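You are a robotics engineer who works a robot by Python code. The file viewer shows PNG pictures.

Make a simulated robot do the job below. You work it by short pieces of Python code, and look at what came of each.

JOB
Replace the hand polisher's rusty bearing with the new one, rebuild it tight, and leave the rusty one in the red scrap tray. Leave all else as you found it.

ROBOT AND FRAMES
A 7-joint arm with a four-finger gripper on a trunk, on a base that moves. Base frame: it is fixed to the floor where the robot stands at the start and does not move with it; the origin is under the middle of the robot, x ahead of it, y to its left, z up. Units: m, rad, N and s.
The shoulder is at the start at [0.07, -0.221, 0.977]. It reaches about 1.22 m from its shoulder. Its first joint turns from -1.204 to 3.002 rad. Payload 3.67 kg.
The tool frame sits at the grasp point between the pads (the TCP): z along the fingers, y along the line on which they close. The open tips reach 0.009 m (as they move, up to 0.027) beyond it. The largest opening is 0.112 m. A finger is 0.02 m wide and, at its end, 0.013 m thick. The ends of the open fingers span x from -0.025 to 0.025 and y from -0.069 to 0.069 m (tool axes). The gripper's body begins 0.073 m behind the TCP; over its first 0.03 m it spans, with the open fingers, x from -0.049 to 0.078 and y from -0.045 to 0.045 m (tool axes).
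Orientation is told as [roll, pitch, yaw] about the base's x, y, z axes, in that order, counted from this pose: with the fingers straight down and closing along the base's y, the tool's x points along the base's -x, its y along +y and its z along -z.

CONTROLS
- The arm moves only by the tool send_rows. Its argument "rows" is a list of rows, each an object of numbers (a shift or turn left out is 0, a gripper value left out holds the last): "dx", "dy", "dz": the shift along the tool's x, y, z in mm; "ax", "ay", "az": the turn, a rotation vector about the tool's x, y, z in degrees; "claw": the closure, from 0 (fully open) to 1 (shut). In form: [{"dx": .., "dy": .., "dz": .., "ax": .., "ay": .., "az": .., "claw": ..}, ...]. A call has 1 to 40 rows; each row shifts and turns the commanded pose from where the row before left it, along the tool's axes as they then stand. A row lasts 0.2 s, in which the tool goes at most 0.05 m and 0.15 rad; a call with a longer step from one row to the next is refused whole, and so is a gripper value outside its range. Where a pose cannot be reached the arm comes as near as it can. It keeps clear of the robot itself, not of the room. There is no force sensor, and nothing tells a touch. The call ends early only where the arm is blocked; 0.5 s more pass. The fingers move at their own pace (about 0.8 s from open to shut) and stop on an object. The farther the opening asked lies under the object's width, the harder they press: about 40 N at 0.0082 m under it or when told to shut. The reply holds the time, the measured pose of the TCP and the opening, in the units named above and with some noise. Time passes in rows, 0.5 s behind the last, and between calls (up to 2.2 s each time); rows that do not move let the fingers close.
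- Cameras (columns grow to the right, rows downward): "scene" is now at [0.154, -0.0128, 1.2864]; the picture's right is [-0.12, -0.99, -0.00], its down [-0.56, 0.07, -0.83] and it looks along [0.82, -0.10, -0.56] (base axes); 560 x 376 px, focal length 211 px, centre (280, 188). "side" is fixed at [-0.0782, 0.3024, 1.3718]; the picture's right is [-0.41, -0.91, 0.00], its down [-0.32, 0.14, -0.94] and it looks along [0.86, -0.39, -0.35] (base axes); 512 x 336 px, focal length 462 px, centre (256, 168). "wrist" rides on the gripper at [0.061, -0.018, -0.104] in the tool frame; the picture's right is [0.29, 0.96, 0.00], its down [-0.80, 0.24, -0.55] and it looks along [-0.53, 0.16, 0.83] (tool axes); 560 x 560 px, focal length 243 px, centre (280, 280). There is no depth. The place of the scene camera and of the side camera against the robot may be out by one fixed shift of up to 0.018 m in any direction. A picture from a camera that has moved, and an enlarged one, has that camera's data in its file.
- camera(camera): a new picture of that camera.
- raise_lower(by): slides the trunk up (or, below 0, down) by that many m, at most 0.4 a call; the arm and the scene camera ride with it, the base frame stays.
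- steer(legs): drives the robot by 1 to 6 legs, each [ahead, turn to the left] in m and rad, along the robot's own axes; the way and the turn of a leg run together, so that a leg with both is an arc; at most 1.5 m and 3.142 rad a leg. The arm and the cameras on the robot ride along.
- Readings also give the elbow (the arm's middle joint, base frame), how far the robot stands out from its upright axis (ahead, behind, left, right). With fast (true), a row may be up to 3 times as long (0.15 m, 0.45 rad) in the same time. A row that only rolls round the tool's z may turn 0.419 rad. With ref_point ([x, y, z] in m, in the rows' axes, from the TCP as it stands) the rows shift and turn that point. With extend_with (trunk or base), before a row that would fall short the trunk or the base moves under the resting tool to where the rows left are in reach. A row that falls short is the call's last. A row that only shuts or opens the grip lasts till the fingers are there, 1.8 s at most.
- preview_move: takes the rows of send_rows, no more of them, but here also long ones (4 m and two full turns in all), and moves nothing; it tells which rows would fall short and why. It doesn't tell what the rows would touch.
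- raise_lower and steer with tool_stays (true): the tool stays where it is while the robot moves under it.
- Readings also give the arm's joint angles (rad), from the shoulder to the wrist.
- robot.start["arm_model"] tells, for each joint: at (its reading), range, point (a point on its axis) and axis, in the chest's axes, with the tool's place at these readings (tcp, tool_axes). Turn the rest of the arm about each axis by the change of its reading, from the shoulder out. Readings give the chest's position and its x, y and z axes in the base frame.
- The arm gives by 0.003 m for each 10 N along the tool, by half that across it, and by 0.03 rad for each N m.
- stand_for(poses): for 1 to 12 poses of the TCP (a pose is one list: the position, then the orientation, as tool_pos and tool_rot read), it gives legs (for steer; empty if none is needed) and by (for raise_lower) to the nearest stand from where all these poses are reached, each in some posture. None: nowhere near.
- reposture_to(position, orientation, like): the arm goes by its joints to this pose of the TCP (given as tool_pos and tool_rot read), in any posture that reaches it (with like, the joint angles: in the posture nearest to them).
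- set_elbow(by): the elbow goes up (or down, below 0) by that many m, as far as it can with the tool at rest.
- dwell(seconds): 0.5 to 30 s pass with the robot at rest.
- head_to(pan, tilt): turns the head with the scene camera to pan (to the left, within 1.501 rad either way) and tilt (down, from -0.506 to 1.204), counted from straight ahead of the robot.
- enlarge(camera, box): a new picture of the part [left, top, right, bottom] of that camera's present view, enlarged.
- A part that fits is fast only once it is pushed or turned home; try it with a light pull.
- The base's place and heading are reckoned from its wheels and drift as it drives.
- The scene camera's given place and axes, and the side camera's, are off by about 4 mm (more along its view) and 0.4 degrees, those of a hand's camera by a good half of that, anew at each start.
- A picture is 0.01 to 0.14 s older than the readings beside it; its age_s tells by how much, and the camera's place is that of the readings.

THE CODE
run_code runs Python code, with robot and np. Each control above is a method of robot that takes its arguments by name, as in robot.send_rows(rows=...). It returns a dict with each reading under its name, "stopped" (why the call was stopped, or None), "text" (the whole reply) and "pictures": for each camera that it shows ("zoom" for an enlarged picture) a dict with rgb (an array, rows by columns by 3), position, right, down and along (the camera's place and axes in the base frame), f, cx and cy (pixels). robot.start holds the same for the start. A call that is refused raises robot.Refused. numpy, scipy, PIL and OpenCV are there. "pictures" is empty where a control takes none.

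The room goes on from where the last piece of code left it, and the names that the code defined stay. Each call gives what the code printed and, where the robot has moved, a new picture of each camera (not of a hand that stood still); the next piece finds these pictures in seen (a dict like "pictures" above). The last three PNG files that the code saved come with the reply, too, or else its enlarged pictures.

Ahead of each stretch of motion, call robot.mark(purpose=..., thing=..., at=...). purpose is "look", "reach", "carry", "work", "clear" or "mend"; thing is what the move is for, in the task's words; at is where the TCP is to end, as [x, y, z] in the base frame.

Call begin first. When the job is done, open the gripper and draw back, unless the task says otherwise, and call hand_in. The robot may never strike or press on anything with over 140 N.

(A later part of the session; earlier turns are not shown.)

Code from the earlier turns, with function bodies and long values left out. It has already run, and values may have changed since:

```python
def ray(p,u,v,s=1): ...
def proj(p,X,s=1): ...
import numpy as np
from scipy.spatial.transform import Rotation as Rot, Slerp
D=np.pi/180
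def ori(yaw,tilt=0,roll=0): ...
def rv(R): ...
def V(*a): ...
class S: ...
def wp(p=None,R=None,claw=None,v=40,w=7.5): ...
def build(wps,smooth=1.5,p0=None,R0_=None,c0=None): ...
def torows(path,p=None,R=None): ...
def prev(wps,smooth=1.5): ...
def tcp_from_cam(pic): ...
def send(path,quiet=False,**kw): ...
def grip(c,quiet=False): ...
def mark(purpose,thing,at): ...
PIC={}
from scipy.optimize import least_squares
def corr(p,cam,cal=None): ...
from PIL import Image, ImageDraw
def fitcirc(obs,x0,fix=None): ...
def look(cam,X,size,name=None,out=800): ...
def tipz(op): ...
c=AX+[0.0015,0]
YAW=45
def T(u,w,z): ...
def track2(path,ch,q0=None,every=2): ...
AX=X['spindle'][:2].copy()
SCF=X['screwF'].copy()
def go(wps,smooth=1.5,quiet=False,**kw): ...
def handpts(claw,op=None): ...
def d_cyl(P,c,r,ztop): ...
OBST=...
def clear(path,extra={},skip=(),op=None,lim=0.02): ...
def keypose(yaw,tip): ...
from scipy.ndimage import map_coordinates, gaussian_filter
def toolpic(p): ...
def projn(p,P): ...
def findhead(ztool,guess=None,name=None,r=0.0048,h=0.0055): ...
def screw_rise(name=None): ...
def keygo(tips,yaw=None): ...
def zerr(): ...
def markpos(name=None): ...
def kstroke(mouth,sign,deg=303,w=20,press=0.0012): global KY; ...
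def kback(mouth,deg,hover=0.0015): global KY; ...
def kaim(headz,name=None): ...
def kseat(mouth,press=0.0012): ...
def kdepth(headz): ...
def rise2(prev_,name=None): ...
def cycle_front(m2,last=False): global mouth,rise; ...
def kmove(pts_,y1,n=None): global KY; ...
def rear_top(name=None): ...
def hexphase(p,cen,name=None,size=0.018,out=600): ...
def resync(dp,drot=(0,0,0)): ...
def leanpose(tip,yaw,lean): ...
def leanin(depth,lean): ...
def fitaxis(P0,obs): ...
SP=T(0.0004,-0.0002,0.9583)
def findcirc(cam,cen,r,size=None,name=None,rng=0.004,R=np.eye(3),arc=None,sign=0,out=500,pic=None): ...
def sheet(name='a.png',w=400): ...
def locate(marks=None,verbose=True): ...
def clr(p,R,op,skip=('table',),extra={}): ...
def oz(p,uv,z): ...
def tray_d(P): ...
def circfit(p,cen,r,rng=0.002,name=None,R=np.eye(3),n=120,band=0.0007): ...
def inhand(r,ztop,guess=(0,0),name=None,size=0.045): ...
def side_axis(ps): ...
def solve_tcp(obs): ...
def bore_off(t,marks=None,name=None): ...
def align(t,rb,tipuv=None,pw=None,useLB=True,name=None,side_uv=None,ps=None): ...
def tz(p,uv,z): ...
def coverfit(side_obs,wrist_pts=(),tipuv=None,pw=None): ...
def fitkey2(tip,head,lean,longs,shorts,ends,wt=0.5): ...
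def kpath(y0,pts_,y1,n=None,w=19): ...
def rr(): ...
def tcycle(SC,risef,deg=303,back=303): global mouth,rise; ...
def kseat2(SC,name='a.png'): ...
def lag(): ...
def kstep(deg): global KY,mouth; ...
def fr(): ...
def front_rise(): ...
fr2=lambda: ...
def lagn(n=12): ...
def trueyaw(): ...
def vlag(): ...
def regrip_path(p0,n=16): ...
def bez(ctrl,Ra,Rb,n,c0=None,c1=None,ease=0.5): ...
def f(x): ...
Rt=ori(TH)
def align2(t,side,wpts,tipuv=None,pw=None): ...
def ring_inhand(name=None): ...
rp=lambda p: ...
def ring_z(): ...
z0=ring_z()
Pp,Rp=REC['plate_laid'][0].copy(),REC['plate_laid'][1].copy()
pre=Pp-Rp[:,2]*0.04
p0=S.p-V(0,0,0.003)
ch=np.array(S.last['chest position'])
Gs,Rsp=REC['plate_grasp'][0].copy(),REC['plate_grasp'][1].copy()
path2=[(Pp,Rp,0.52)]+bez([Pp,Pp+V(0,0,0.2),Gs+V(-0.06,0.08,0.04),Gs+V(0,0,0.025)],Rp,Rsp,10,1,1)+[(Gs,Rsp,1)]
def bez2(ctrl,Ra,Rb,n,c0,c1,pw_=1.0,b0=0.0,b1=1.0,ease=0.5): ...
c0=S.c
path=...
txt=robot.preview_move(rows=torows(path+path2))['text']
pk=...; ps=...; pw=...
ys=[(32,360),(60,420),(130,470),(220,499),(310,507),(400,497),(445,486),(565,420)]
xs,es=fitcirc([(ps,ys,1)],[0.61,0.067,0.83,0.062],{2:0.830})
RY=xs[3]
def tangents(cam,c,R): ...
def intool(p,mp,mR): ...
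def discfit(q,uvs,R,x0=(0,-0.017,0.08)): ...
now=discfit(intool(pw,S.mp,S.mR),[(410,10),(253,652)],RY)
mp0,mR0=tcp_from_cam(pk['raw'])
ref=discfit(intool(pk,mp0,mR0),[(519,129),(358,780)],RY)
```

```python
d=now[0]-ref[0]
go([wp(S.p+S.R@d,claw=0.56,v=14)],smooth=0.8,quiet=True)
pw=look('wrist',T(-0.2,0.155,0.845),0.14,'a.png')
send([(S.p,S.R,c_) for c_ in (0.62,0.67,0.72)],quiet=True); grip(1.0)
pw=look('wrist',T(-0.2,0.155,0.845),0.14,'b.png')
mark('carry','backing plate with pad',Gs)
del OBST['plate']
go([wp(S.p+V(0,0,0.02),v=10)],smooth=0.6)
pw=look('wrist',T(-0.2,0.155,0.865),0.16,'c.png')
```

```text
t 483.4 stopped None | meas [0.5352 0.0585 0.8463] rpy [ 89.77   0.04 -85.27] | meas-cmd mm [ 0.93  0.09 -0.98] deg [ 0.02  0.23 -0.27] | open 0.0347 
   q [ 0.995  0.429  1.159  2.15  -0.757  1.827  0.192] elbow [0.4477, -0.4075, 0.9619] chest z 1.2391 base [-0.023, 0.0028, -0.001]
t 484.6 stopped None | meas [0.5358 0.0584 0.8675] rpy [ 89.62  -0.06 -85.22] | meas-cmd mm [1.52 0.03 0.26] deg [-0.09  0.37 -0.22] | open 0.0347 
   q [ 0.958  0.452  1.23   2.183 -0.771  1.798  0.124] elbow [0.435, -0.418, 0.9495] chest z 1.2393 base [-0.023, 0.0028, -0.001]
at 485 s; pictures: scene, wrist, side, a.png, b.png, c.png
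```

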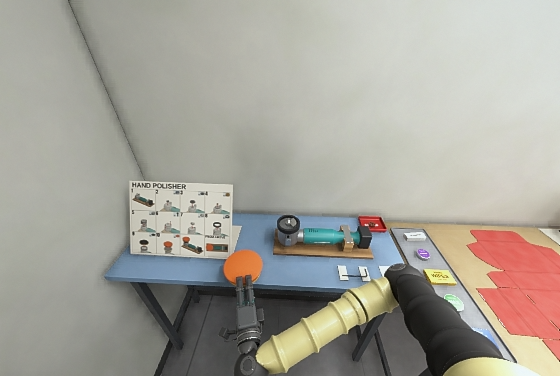

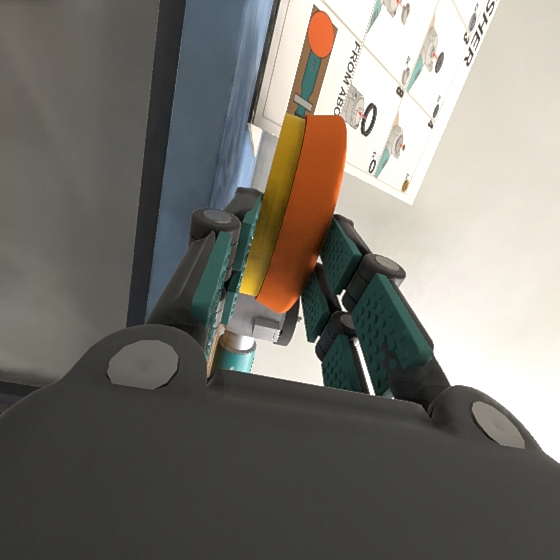

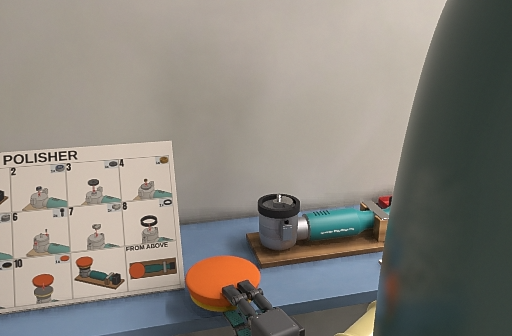

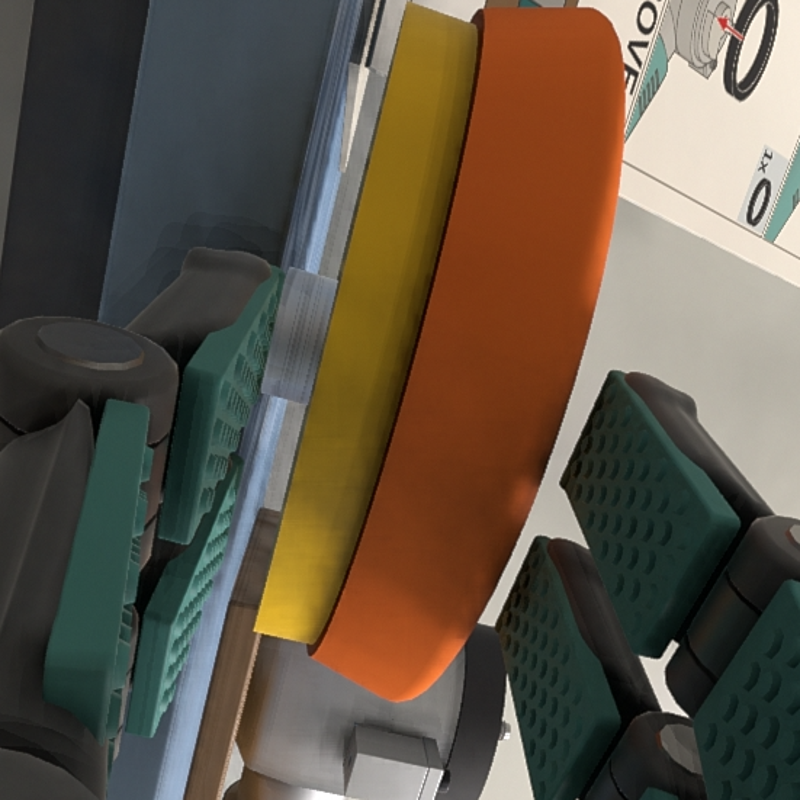

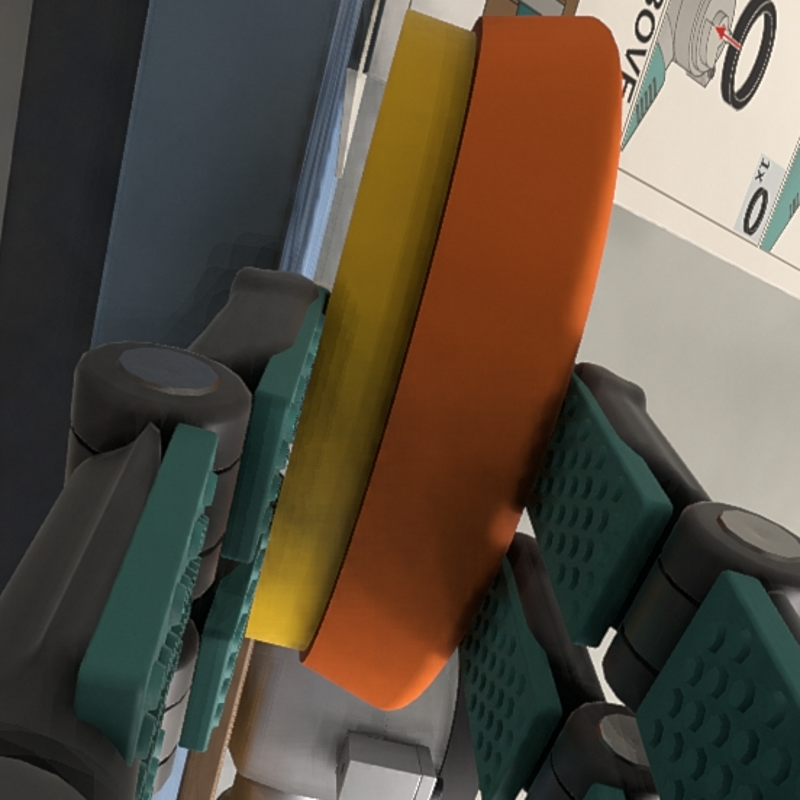

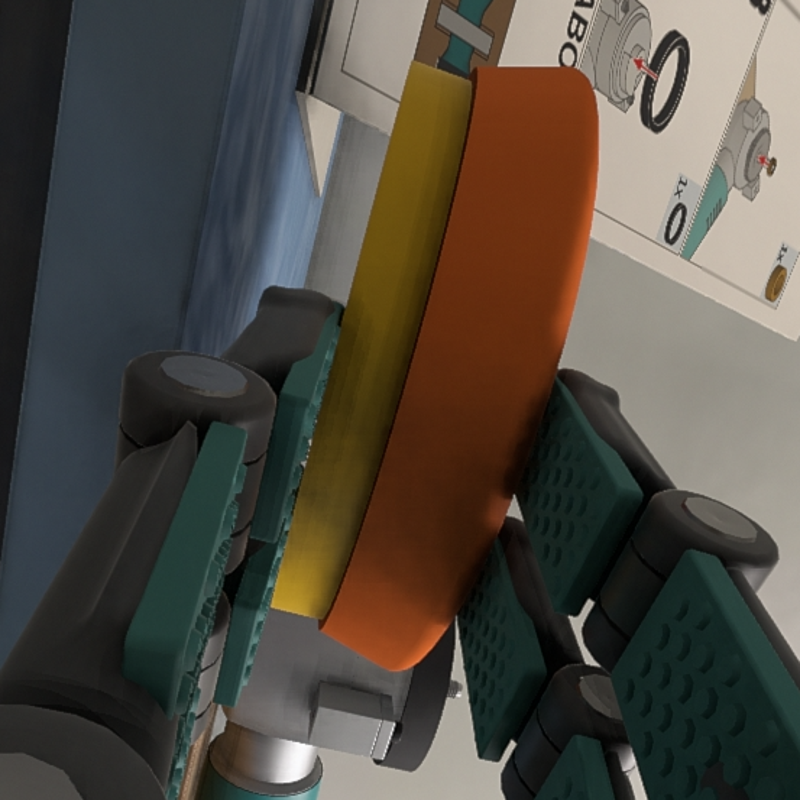

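```python
held=discfit(intool(pw,S.mp,S.mR),[(414,62),(272,607)],RY); print('held now',np.round(held[0]*1000,2),held[1],'then',np.round(ref[0]*1000,2))
Hs=Gs+V(0.001,0.0,0.0165)
path=bez([S.p,S.p+V(0.02,-0.02,0.16),Hs+V(-0.06,0.07,0.035),Hs+V(0,0,0.012)],S.R,Rsp,16,1,1)+[(Hs+V(0,0,0.005),Rsp,1),(Hs+V(0,0,0.001),Rsp,1),(Hs,Rsp,1)]
disc=np.array([V(r*np.cos(a),y,0.0755+r*np.sin(a)) for r,y in ((0.069,0.012),(0.062,-0.018),(0.04,-0.018),(0.013,-0.028),(0,-0.028)) for a in np.linspace(0,6.28,60)])
dp=[disc@R.T+p for p,R,c_ in path]
print({k:round(float(min(f(P).min() for P in dp[:-2]))*1000,1) for k,f in OBST.items() if k in('head','spindle','lugs','cw','ring','sheet','board','table')})
m=clear(path,op=0.035,lim=0.03); print(np.round([np.linalg.norm([r.get(k,0) for k in('dx','dy','dz')]) for r in torows(path)]))
txt=robot.preview_move(rows=torows(path))['text']; print(txt)
for k in ('plate_on','plate_on_side'):
    pk=PIC[k]; print(k,type(pk), pk['cam'] if isinstance(pk,dict) else [a['cam'] for a in pk])
```

```text
held now [ -1.69 -16.18  80.7 ] [-2.1 -0.5  2.5  0.6] then [ -1.91 -16.26  81.2 ]
{'table': 36.3, 'board': 81.8, 'head': 38.3, 'spindle': 9.8, 'lugs': 44.8, 'sheet': 28.9, 'cw': 26.3, 'ring': 28.3}
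clearance mm {'table': (25.8, 0), 'cw': (26.9, 18), 'ring': (21.0, 18)} of 19
[17. 21. 22. 23. 23. 22. 21. 21. 21. 21. 20. 19. 18. 16. 13. 11.  7.  4.  1.]
every row is in reach
plate_on <class 'dict'> wrist
plate_on_side <class 'dict'> side
at 487 s; pictures: scene, wrist, side
```

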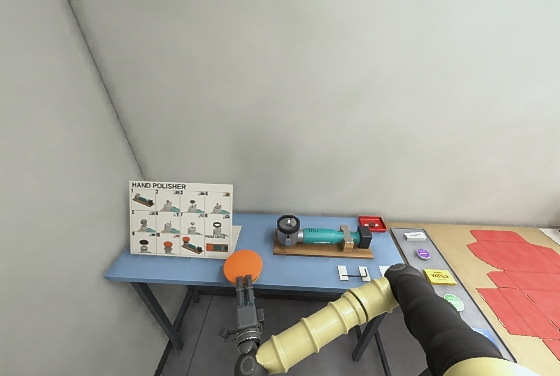

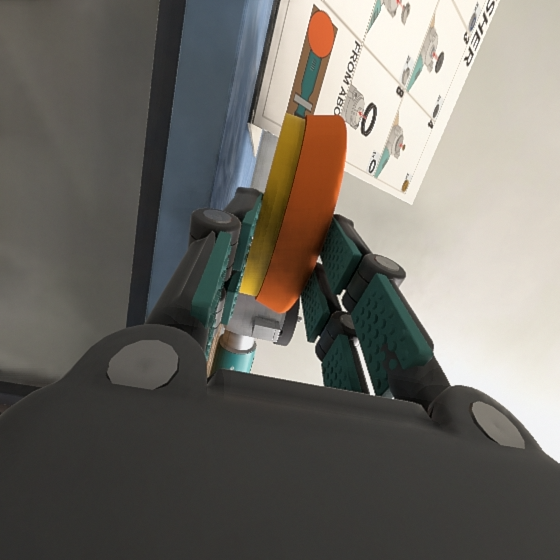

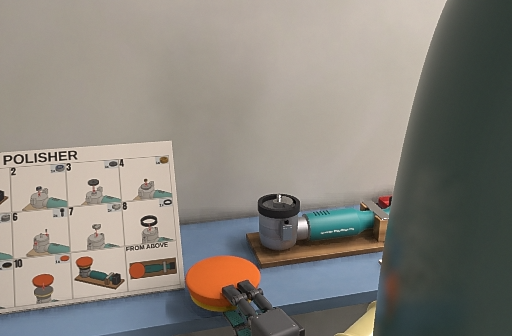

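```python
send(path)
ps=look('side',V(SP[0],SP[1],0.975),0.18,'a.png'); pw=look('wrist',V(SP[0]-0.02,SP[1],0.965),0.17,'b.png')
a=np.asarray(PIC['plate_on_side']['rgb']).astype(np.uint8); b=np.asarray(PIC['plate_on']['rgb']).astype(np.uint8); print(a.shape,b.shape)
Image.fromarray(np.hstack([np.asarray(Image.fromarray(a).resize((800,800))),np.asarray(Image.fromarray(b).resize((800,800)))])).save('c.png')
```

```text
t 492.9 stopped None | meas [ 0.6734 -0.1194  0.991 ] rpy [ 90.06   0.11 -90.21] | meas-cmd mm [ 1.58  0.58 -0.3 ] deg [ 0.11 -0.06 -0.21] | open 0.0347 
   q [ 1.176  0.845  1.396  2.285 -0.522  1.511  0.169] elbow [0.3867, -0.5846, 1.0859] chest z 1.238 base [-0.023, 0.0028, -0.001]
(1000, 1000, 3) (1000, 1000, 3)
at 493 s; pictures: scene, wrist, side, a.png, b.png, c.png
```

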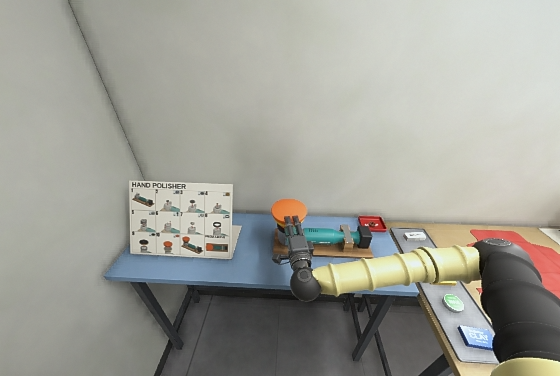

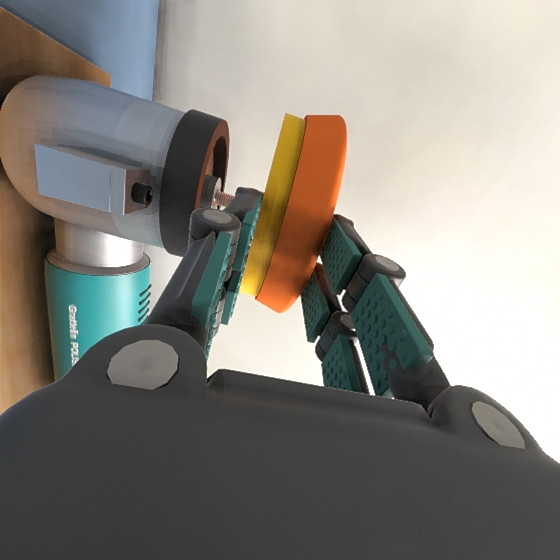

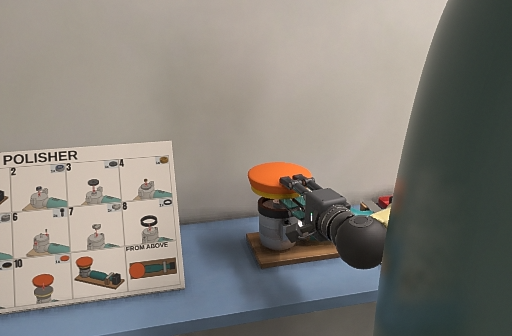

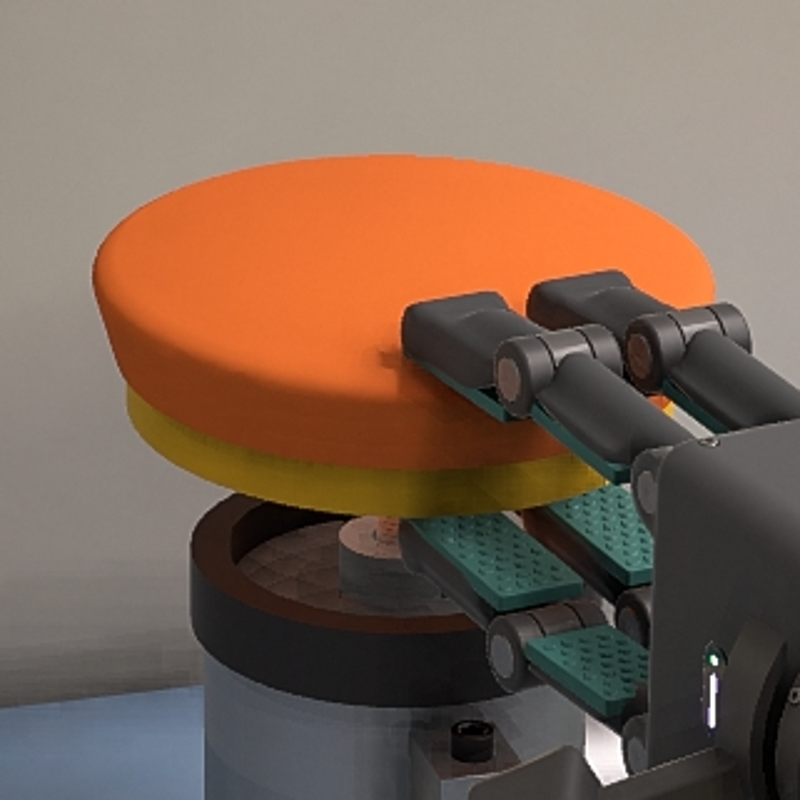

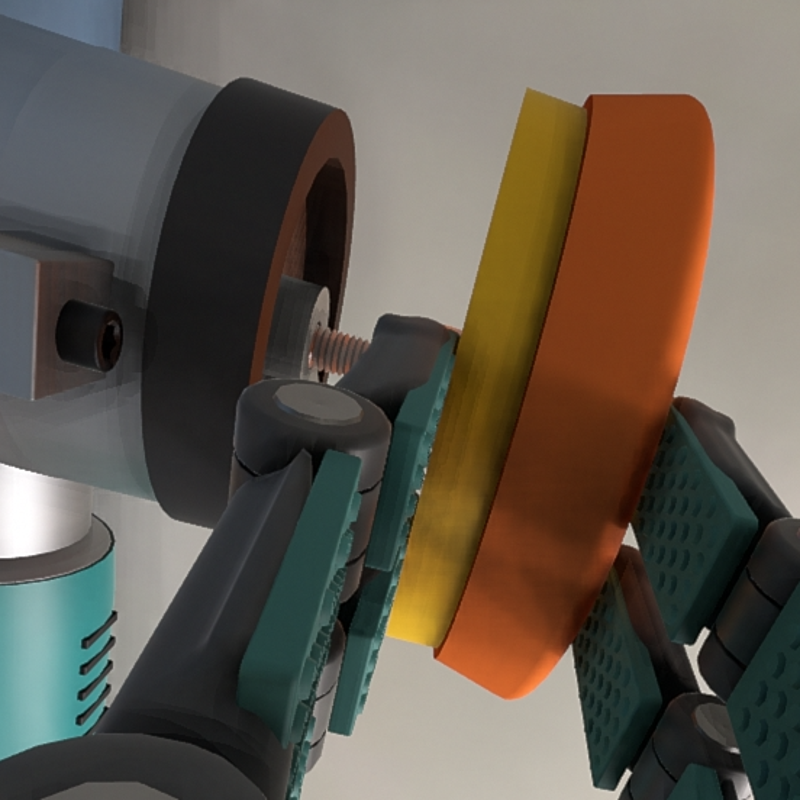

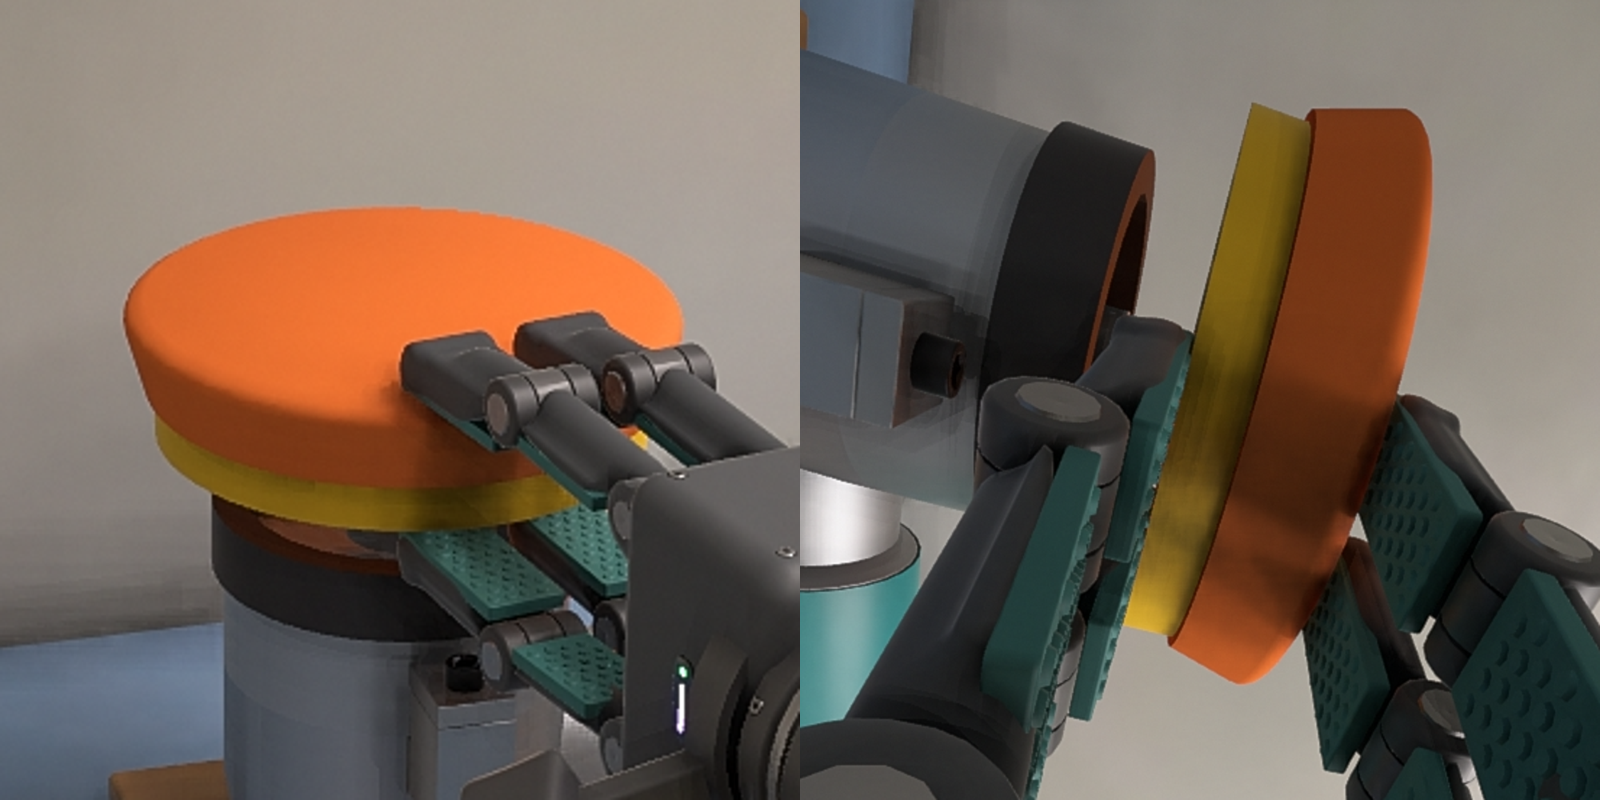

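```python
def recorr(pk,cam):
    raw=dict(pk['raw']); raw['rgb']=pk['rgb']; q=corr(raw,cam); q['raw']=pk['raw']; return q
def yellow_low(p,z,c0):
    im=np.asarray(p['rgb']).astype(float); Y=gaussian_filter((np.minimum(im[...,0],im[...,1]*1.3)-im[...,2]*1.3)/(im.sum(2)+30)*(im[...,1]>0.6*im[...,0]),0.8)
    pts=[]
    for a in np.r_[np.arange(68,150,4.),np.arange(150,196,4.)]:
        c_=proj(p,V(c0[0]+RY*np.cos(a*D),c0[1]+RY*np.sin(a*D),z)); vv=np.arange(c_[1]-22,c_[1]+25,0.25)
        col=map_coordinates(Y,[vv-.5,0*vv+c_[0]-.5],order=1); th=col.max()*0.5
        if col.max()<0.12 or col[-1]>th: continue
        i=np.where(col>th)[0].max(); pts.append((c_[0],vv[i]))
    return pts
def orange_sil(p):
    im=np.asarray(p['rgb']).astype(float); O=gaussian_filter((im[...,0]-im[...,2])/(im.sum(2)+30),0.8); M=O>0.25
    from scipy.ndimage import label
    lb,n=label(M); k=np.argmax(np.bincount(lb.ravel())[1:])+1; M=lb==k
    vs,us=np.where(M); return us.min(),us.max()+1,vs.min()
pr=recorr(PIC['plate_on_side'],'side')
def sidefit(p,z):
    pts=yellow_low(p,z,SP); x,e=fitcirc([(p,pts,1)],[SP[0],SP[1],z,RY],{2:z,3:RY}); 
    l,r,t_=orange_sil(p); cz=oz(p,((l+r)/2,proj(p,V(SP[0],SP[1],z+0.03))[1]),z+0.03)
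    ex=np.cross(SP-p['position'],V(0,0,1)); ex/=np.linalg.norm(ex)
    print('n',len(pts),'yellow centre-SP',np.round((x[:2]-SP[:2])*1000,2),'rms %.2f'%e,'lateral y %.2f o %.2f'%((x[:3]-SP)@ex*1000,(cz-SP)@ex*1000)); return x
xr=sidefit(pr,0.958); xn=sidefit(ps,0.9738)
prw=recorr(PIC['plate_on'],'wrist'); mp0,mR0=tcp_from_cam(prw['raw']); print(mp0,S.mp)
s_=1000/800
h0=discfit(intool(prw,mp0,mR0),[((1252-800)*s_,102*s_),((1124-800)*s_,627*s_)],RY); h1=discfit(intool(pw,S.mp,S.mR),[(527,88),(388,636)],RY); print(np.round(h0[0]*1000,2),h0[1],np.round(h1[0]*1000,2),h1[1])
S.dbg=[]
a=look('wrist',SCF,0.05,None,600); 
ia=Image.fromarray(np.asarray(a['rgb']).astype(np.uint8)); c_=proj(prw,SCF); k=prw['f']/((SCF-prw['position'])@prw['along'])*0.025
box=(c_[0]-k,c_[1]-k,c_[0]+k,c_[1]+k); ib=Image.fromarray(np.asarray(prw['rgb']).astype(np.uint8)).transform((600,600),Image.EXTENT,box,Image.BICUBIC)
Image.fromarray((255*(np.hstack([np.asarray(ia),np.asarray(ib)])/255.)**0.6).astype(np.uint8)).save('a.png'); print(box)
```

```text
n 30 yellow centre-SP [-0.03 -1.19] rms 0.38 lateral y 1.07 o 0.62
n 30 yellow centre-SP [-0.03 -1.67] rms 0.32 lateral y 1.50 o 0.48
[ 0.6717 -0.1193  0.9763] [ 0.6734 -0.1194  0.991 ]
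[ -2.64 -17.18  80.77] [ 1.7  0.4 -2.  -0.5] [ -3.01 -16.17  79.  ] [-0.8 -0.2  0.9  0.2]
(np.float64(-6.745629668515676), np.float64(278.5498604253724), np.float64(367.97281417510567), np.float64(653.2683042689937))
at 495 s; pictures: a.png
```

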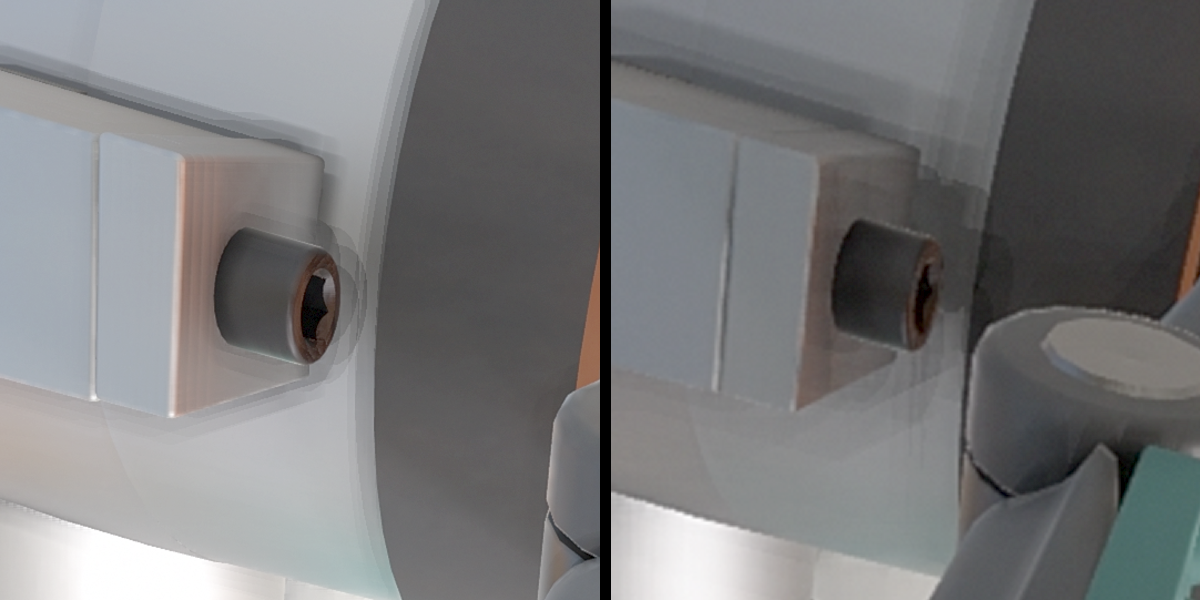

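```python
def top_z(p):
    "height of the disc from the pad's far outline in the side picture, against the picture on the thread's start"
    def one(q):
        im=np.asarray(q['rgb']).astype(float); O=gaussian_filter((im[...,0]-im[...,2])/(im.sum(2)+30),0.8); u=int(proj(q,SP+V(0,0,0.04))[0])
        col=O[:,u-10:u+10].mean(1); i=np.where(col>0.25)[0].min(); v=i-(col[i]-0.25)/(col[i]-col[i-1])+0.5
        o,d=ray(q,u,v); t_=((SP-o)[:2]@d[:2])/(d[:2]@d[:2])+0.067/np.linalg.norm(d[:2]); return (o+d*t_)[2]
    return (one(p)-one(pr))*1000
def near_z(p):
    def one(q,z):
        pts=yellow_low(q,z,SP); x,e=fitcirc([(q,pts,1)],[SP[0],SP[1]-0.001,z,RY],{0:SP[0],3:RY}); return x[2]
    return (one(p,0.958+top_z(p)/1000)-one(pr,0.958))*1000
print(top_z(ps),near_z(ps))
mark('work','backing plate with pad',Gs)
go([wp(S.p+V(-0.0001,0.0002,-0.003),v=3),wp(S.p+V(-0.0001,0.0002,-0.0095),v=2.5)],smooth=0.5)
ps=look('side',V(SP[0],SP[1],0.975),0.18,'a.png'); pw=look('wrist',V(SP[0]-0.02,SP[1],0.965),0.17,'b.png'); print(top_z(ps),near_z(ps))
```

```text
17.9554241455272 15.809698913623492
t 496.7 stopped None | meas [ 0.674  -0.1204  0.9824] rpy [ 90.1    0.09 -90.26] | meas-cmd mm [ 2.32 -0.61  0.6 ] deg [ 0.09 -0.1  -0.26] | open 0.0347 
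   q [ 1.168  0.838  1.388  2.272 -0.536  1.513  0.18 ] elbow [0.3912, -0.5848, 1.0863] chest z 1.238 base [-0.023, 0.0028, -0.001]
7.94525531196133 6.205516999436167
at 497 s; pictures: scene, wrist, side, a.png, b.png
```

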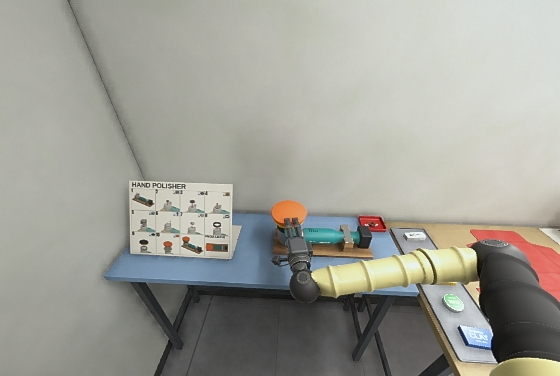

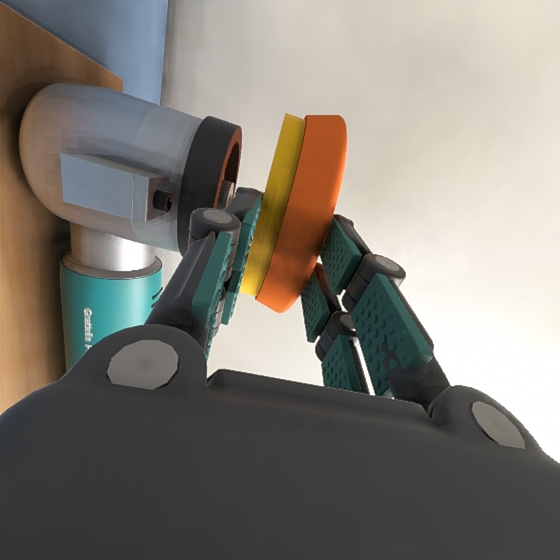

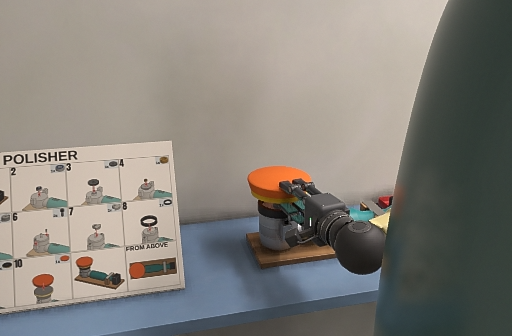

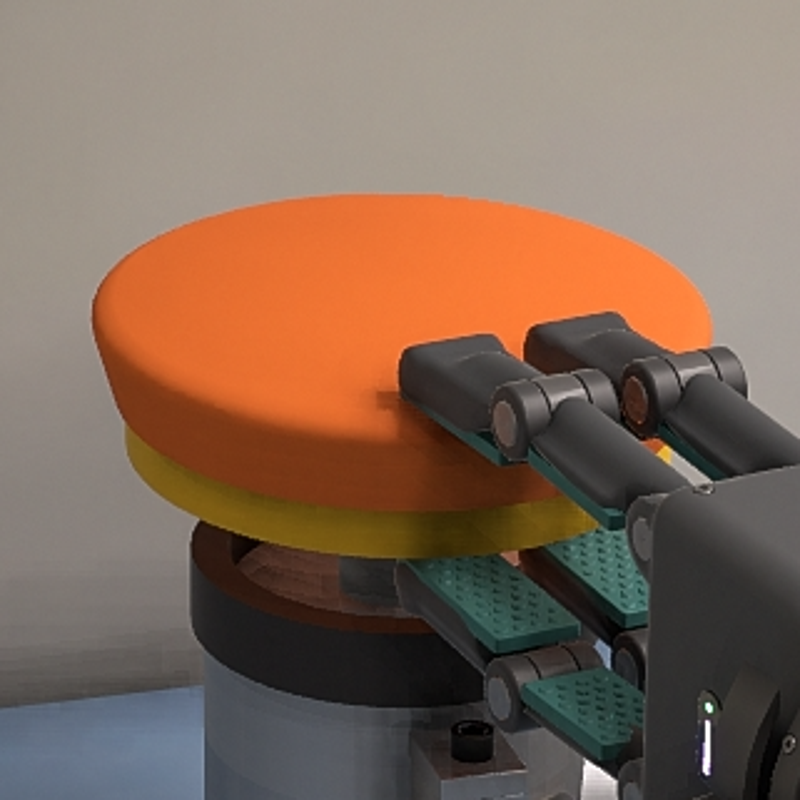

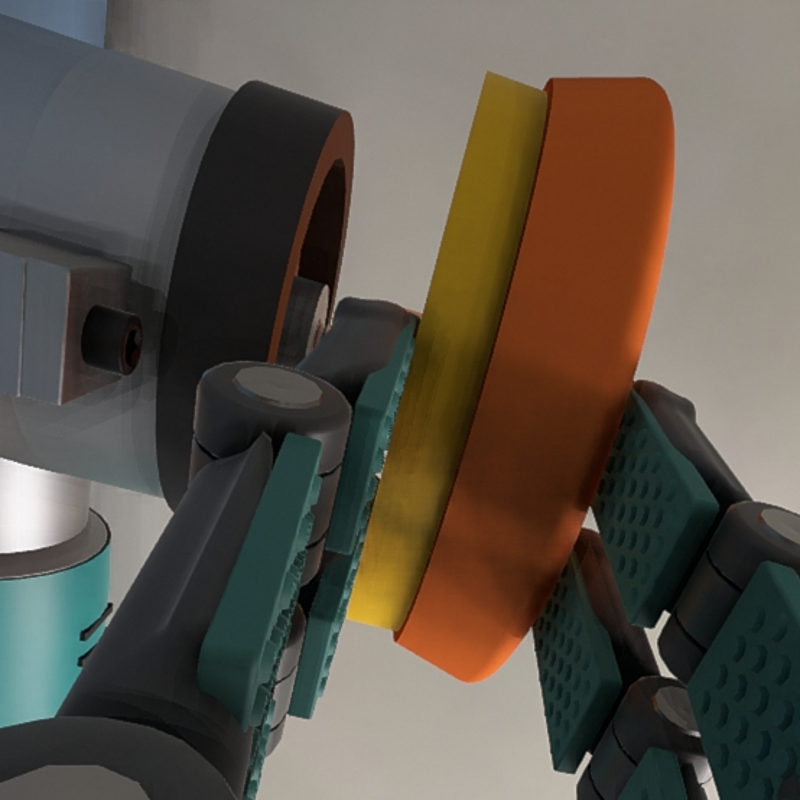

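```python
ps=look('side',V(SP[0],SP[1],0.975),0.18,'a.png')
print(top_z(ps),near_z(ps))
from PIL import Image
Image.fromarray(np.asarray(pr['rgb']).astype(np.uint8)).save('ref.png')
pw=robot.camera(camera='wrist')['pictures']['wrist']
Image.fromarray(np.asarray(pw['rgb']).astype(np.uint8)).save('w.png')
import inspect
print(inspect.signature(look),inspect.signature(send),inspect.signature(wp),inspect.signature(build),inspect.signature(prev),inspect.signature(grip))
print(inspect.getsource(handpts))
```

```text
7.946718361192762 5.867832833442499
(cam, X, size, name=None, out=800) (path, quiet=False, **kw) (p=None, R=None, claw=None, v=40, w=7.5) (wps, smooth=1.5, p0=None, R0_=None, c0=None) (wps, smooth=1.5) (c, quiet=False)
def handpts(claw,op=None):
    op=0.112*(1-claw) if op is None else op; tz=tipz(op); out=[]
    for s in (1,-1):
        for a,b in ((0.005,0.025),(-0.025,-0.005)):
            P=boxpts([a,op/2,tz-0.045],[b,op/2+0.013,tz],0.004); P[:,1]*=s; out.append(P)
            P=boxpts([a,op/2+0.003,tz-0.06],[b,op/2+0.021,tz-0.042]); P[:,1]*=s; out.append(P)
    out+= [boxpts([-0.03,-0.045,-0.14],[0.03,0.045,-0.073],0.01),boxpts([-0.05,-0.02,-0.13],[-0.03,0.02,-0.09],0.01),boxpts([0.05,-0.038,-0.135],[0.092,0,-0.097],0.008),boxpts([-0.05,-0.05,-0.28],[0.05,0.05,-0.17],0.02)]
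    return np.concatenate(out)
at 500 s; pictures: a.png, ref.png, w.png
```

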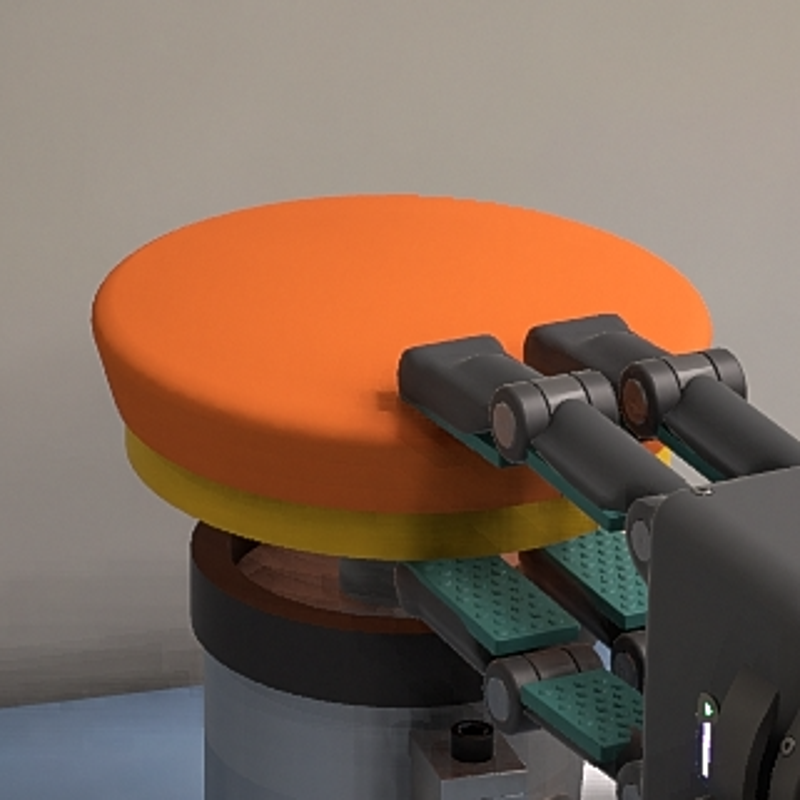

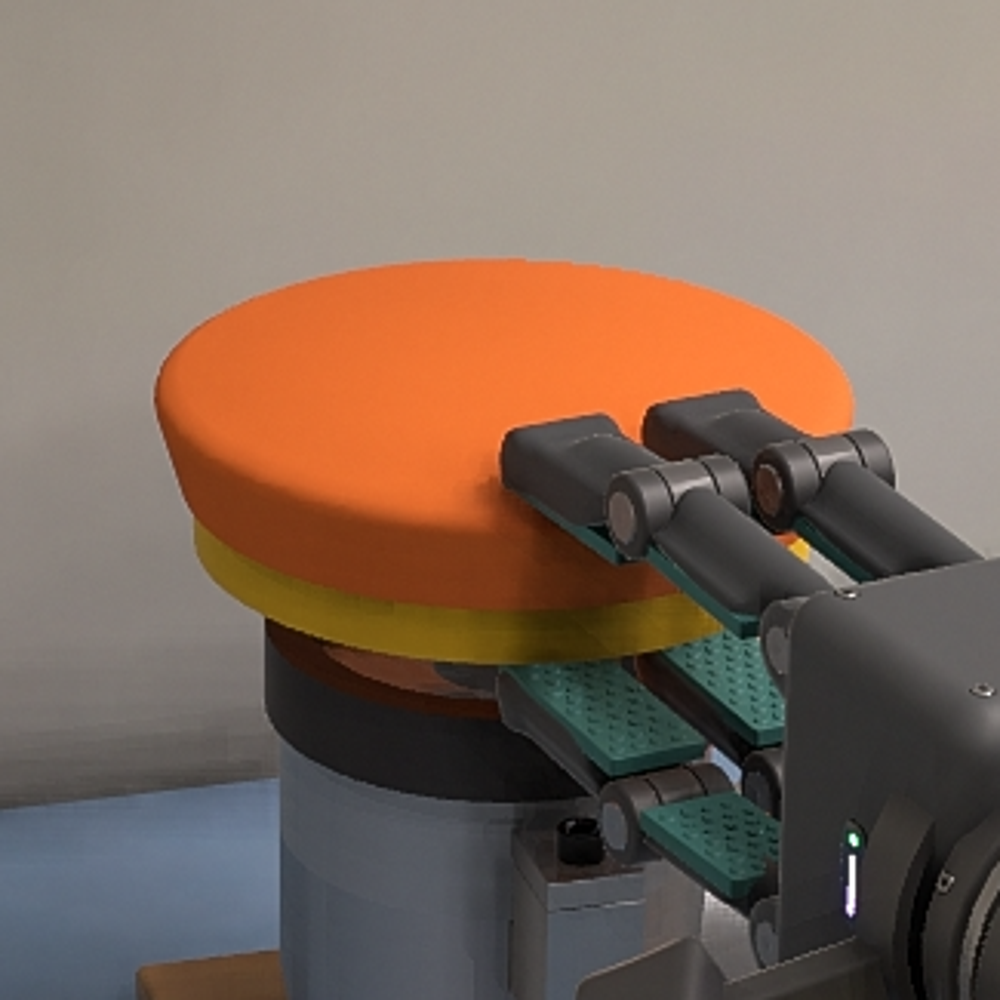

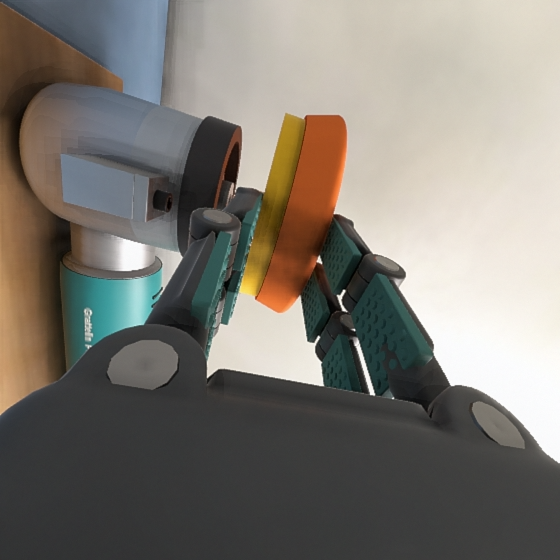

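```python
mark('work','backing plate',V(0.6717,-0.1198,0.9748))
go([wp(V(0.6717,-0.1198,0.9748),v=4)],smooth=0.5)
ps=look('side',V(SP[0],SP[1],0.975),0.18,'a.png')
print(top_z(ps),near_z(ps),zerr(), rv(S.mR@S.R.T)/D)
```

```text
t 500.9 stopped None | meas [ 0.6728 -0.1205  0.9758] rpy [ 90.14   0.02 -90.35] | meas-cmd mm [ 1.1  -0.66  0.95] deg [ 0.02 -0.14 -0.35] | open 0.0347 
   q [ 1.162  0.836  1.379  2.264 -0.55   1.513  0.187] elbow [0.3912, -0.5858, 1.0842] chest z 1.238 base [-0.023, 0.0028, -0.001]
1.8024237920873931 -0.07915950232795232 [ 1.   0.2 -0.7] [ 0.0192 -0.1442 -0.3535]
at 501 s; pictures: scene, wrist, side, a.png
```

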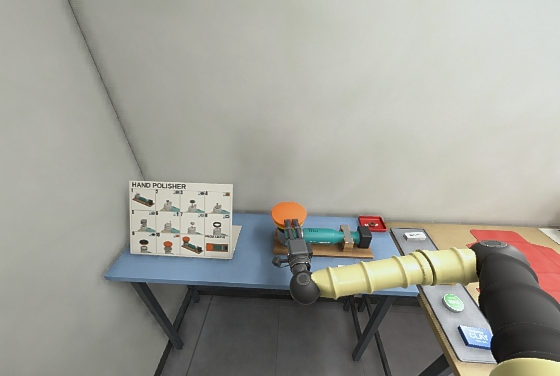

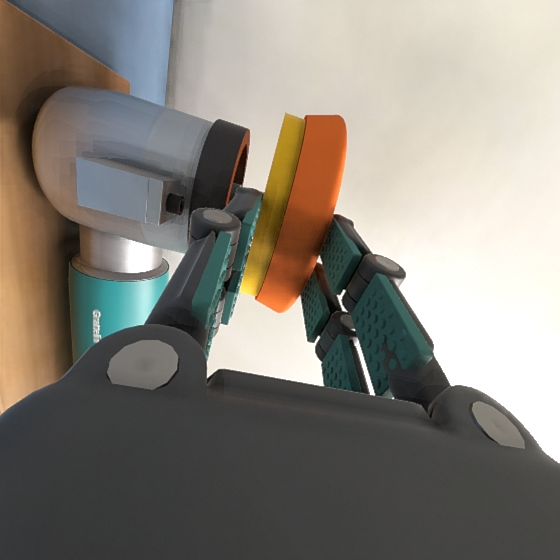

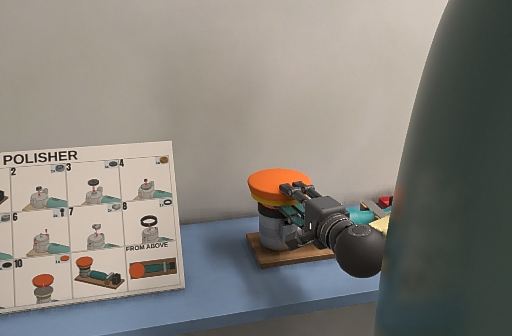

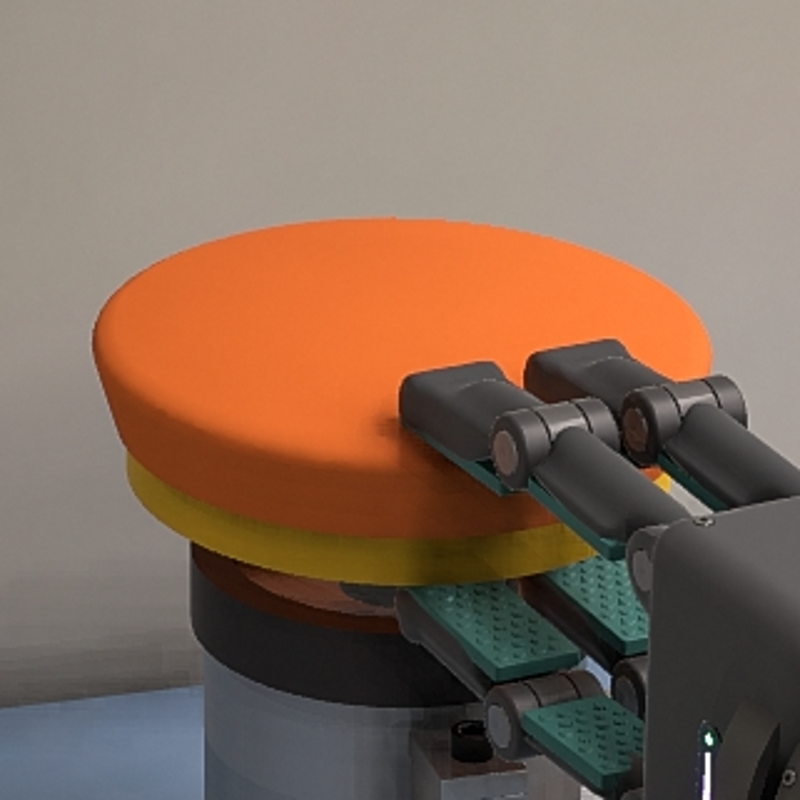

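```python
go([wp(V(0.6717,-0.1198,0.9732),v=2)],smooth=0.5)
ps=look('side',V(SP[0],SP[1],0.975),0.18,'a.png')
print(top_z(ps),near_z(ps),zerr(), rv(S.mR@S.R.T)/D)
```

```text
t 503.6 stopped None | meas [ 0.6722 -0.1208  0.975 ] rpy [ 90.59  -0.21 -90.15] | meas-cmd mm [ 0.48 -1.01  1.82] deg [-0.21 -0.59 -0.15] | open 0.0347 
   q [ 1.143  0.836  1.391  2.258 -0.567  1.506  0.18 ] elbow [0.3863, -0.5843, 1.0774] chest z 1.2404 base [-0.023, 0.0028, -0.001]
2.28870770814138 -0.39838655804369516 [ 1.8  1.4 -0.1] [-0.2148 -0.5934 -0.1494]
at 504 s; pictures: scene, wrist, side, a.png
```

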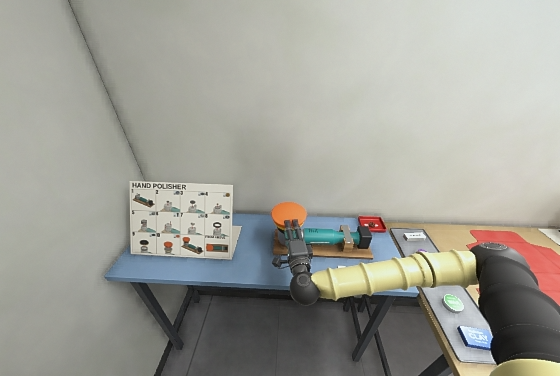

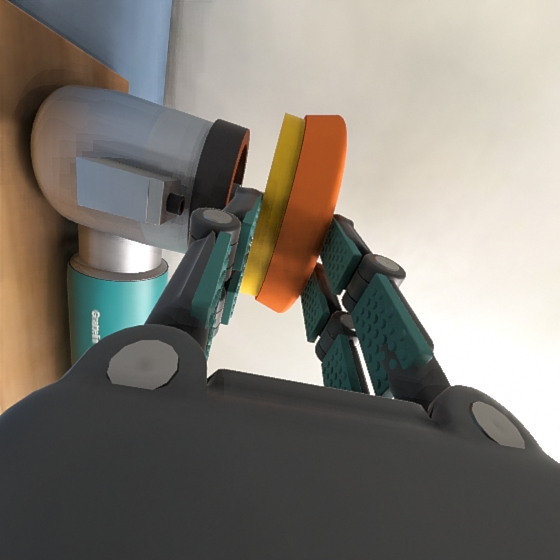

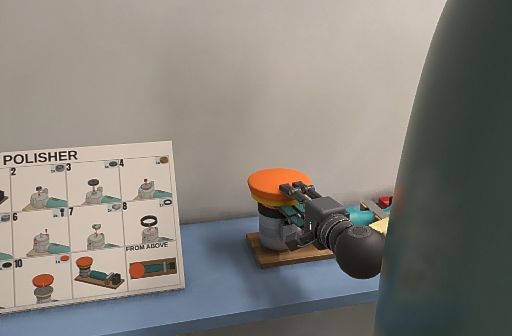

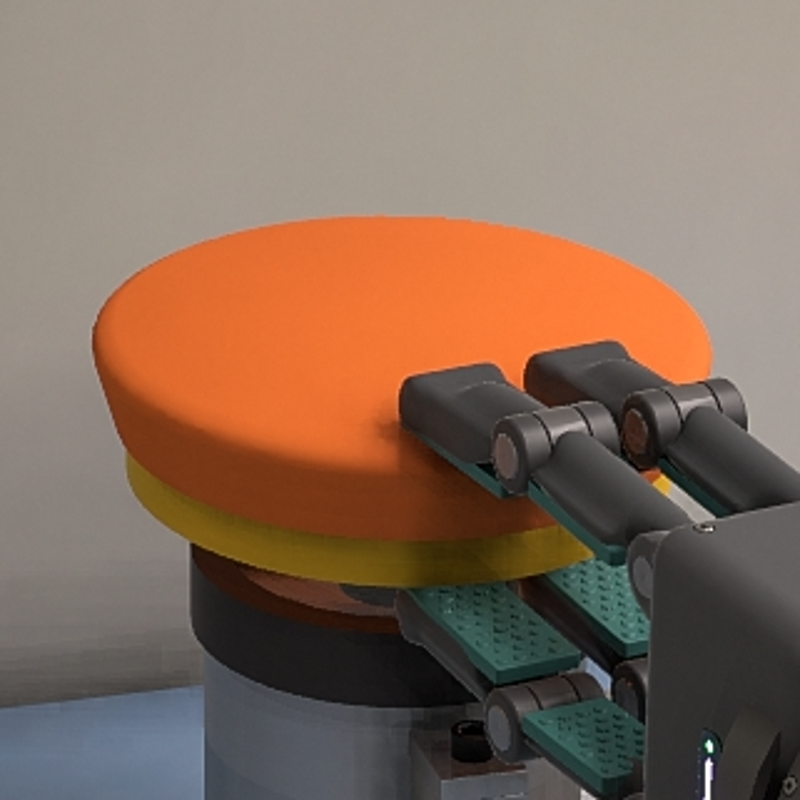

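```python
print(AX, c, YAW)
OBST['plate']=lambda P: d_cyl(P,SP[:2],0.069,0.993) 
print(np.round(ori(0,90,90),2)); print(np.round(ori(40,0,0),2)); print(np.round(ori(-90,0,0),2))
print(np.linalg.norm(rv(ori(0,90,90).T@ori(40,0,0)))/D, np.linalg.norm(rv(ori(0,90,90).T@ori(-90,0,0)))/D)
print(tipz(0.0426),tipz(0.0347),tipz(0.085))
```

```text
[ 0.7483 -0.1204] [ 0.7498 -0.1217] 40
[[-0.  0.  1.]
 [ 1.  0.  0.]
 [-0.  1. -0.]]
[[-0.77 -0.64  0.  ]
 [-0.64  0.77  0.  ]
 [ 0.    0.   -1.  ]]
[[-0.  1.  0.]
 [ 1.  0.  0.]
 [ 0.  0. -1.]]
145.22456333028106 89.99999999999999
0.026259521865932067 0.02648779844208473 0.019691454925967414
at 504 s; pictures: none, as the robot has not moved
```

```python
c=np.array([0.7486,-0.1210])
zc0=1.0058+0.006
Rh=S.R.copy()
p0=S.p.copy()
def mk(xb,c1,c2,b0,b1,n,yaw=40):
    pa=[(V(p0[0],p0[1],0.9748),Rh,0.66),(V(p0[0],p0[1],0.9757),Rh,0.62),(V(p0[0],p0[1],0.9757),Rh,0.62),(V(p0[0]-0.004,p0[1],0.9757),Rh,0.62),(V(p0[0]-0.013,p0[1],0.9757),Rh,0.62),(V(xb,p0[1],0.9760),Rh,0.62)]
    e=V(*c,zc0+0.007)
    pa+=bez2([pa[-1][0],c1,c2,e],Rh,ori(yaw,0,0),n,0.62,0.24,1.0,b0,b1,ease=0.3)
    return pa
ch=S.last['chest_pos'] if 'chest_pos' in S.last else None
print([k for k in S.last.keys()])
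```

```text
['stopped', 'text', 'time_s', 'tool_pos', 'tool_rot', 'opening', 'joint angles', 'elbow', "joints allow a turn about the tool's z of", 'trunk travel left (down, up)', 'robot x, y, heading', 'stands out', 'chest position', 'chest axes', 'head pan, tilt', 'pictures']
at 504 s; pictures: none, as the robot has not moved
```

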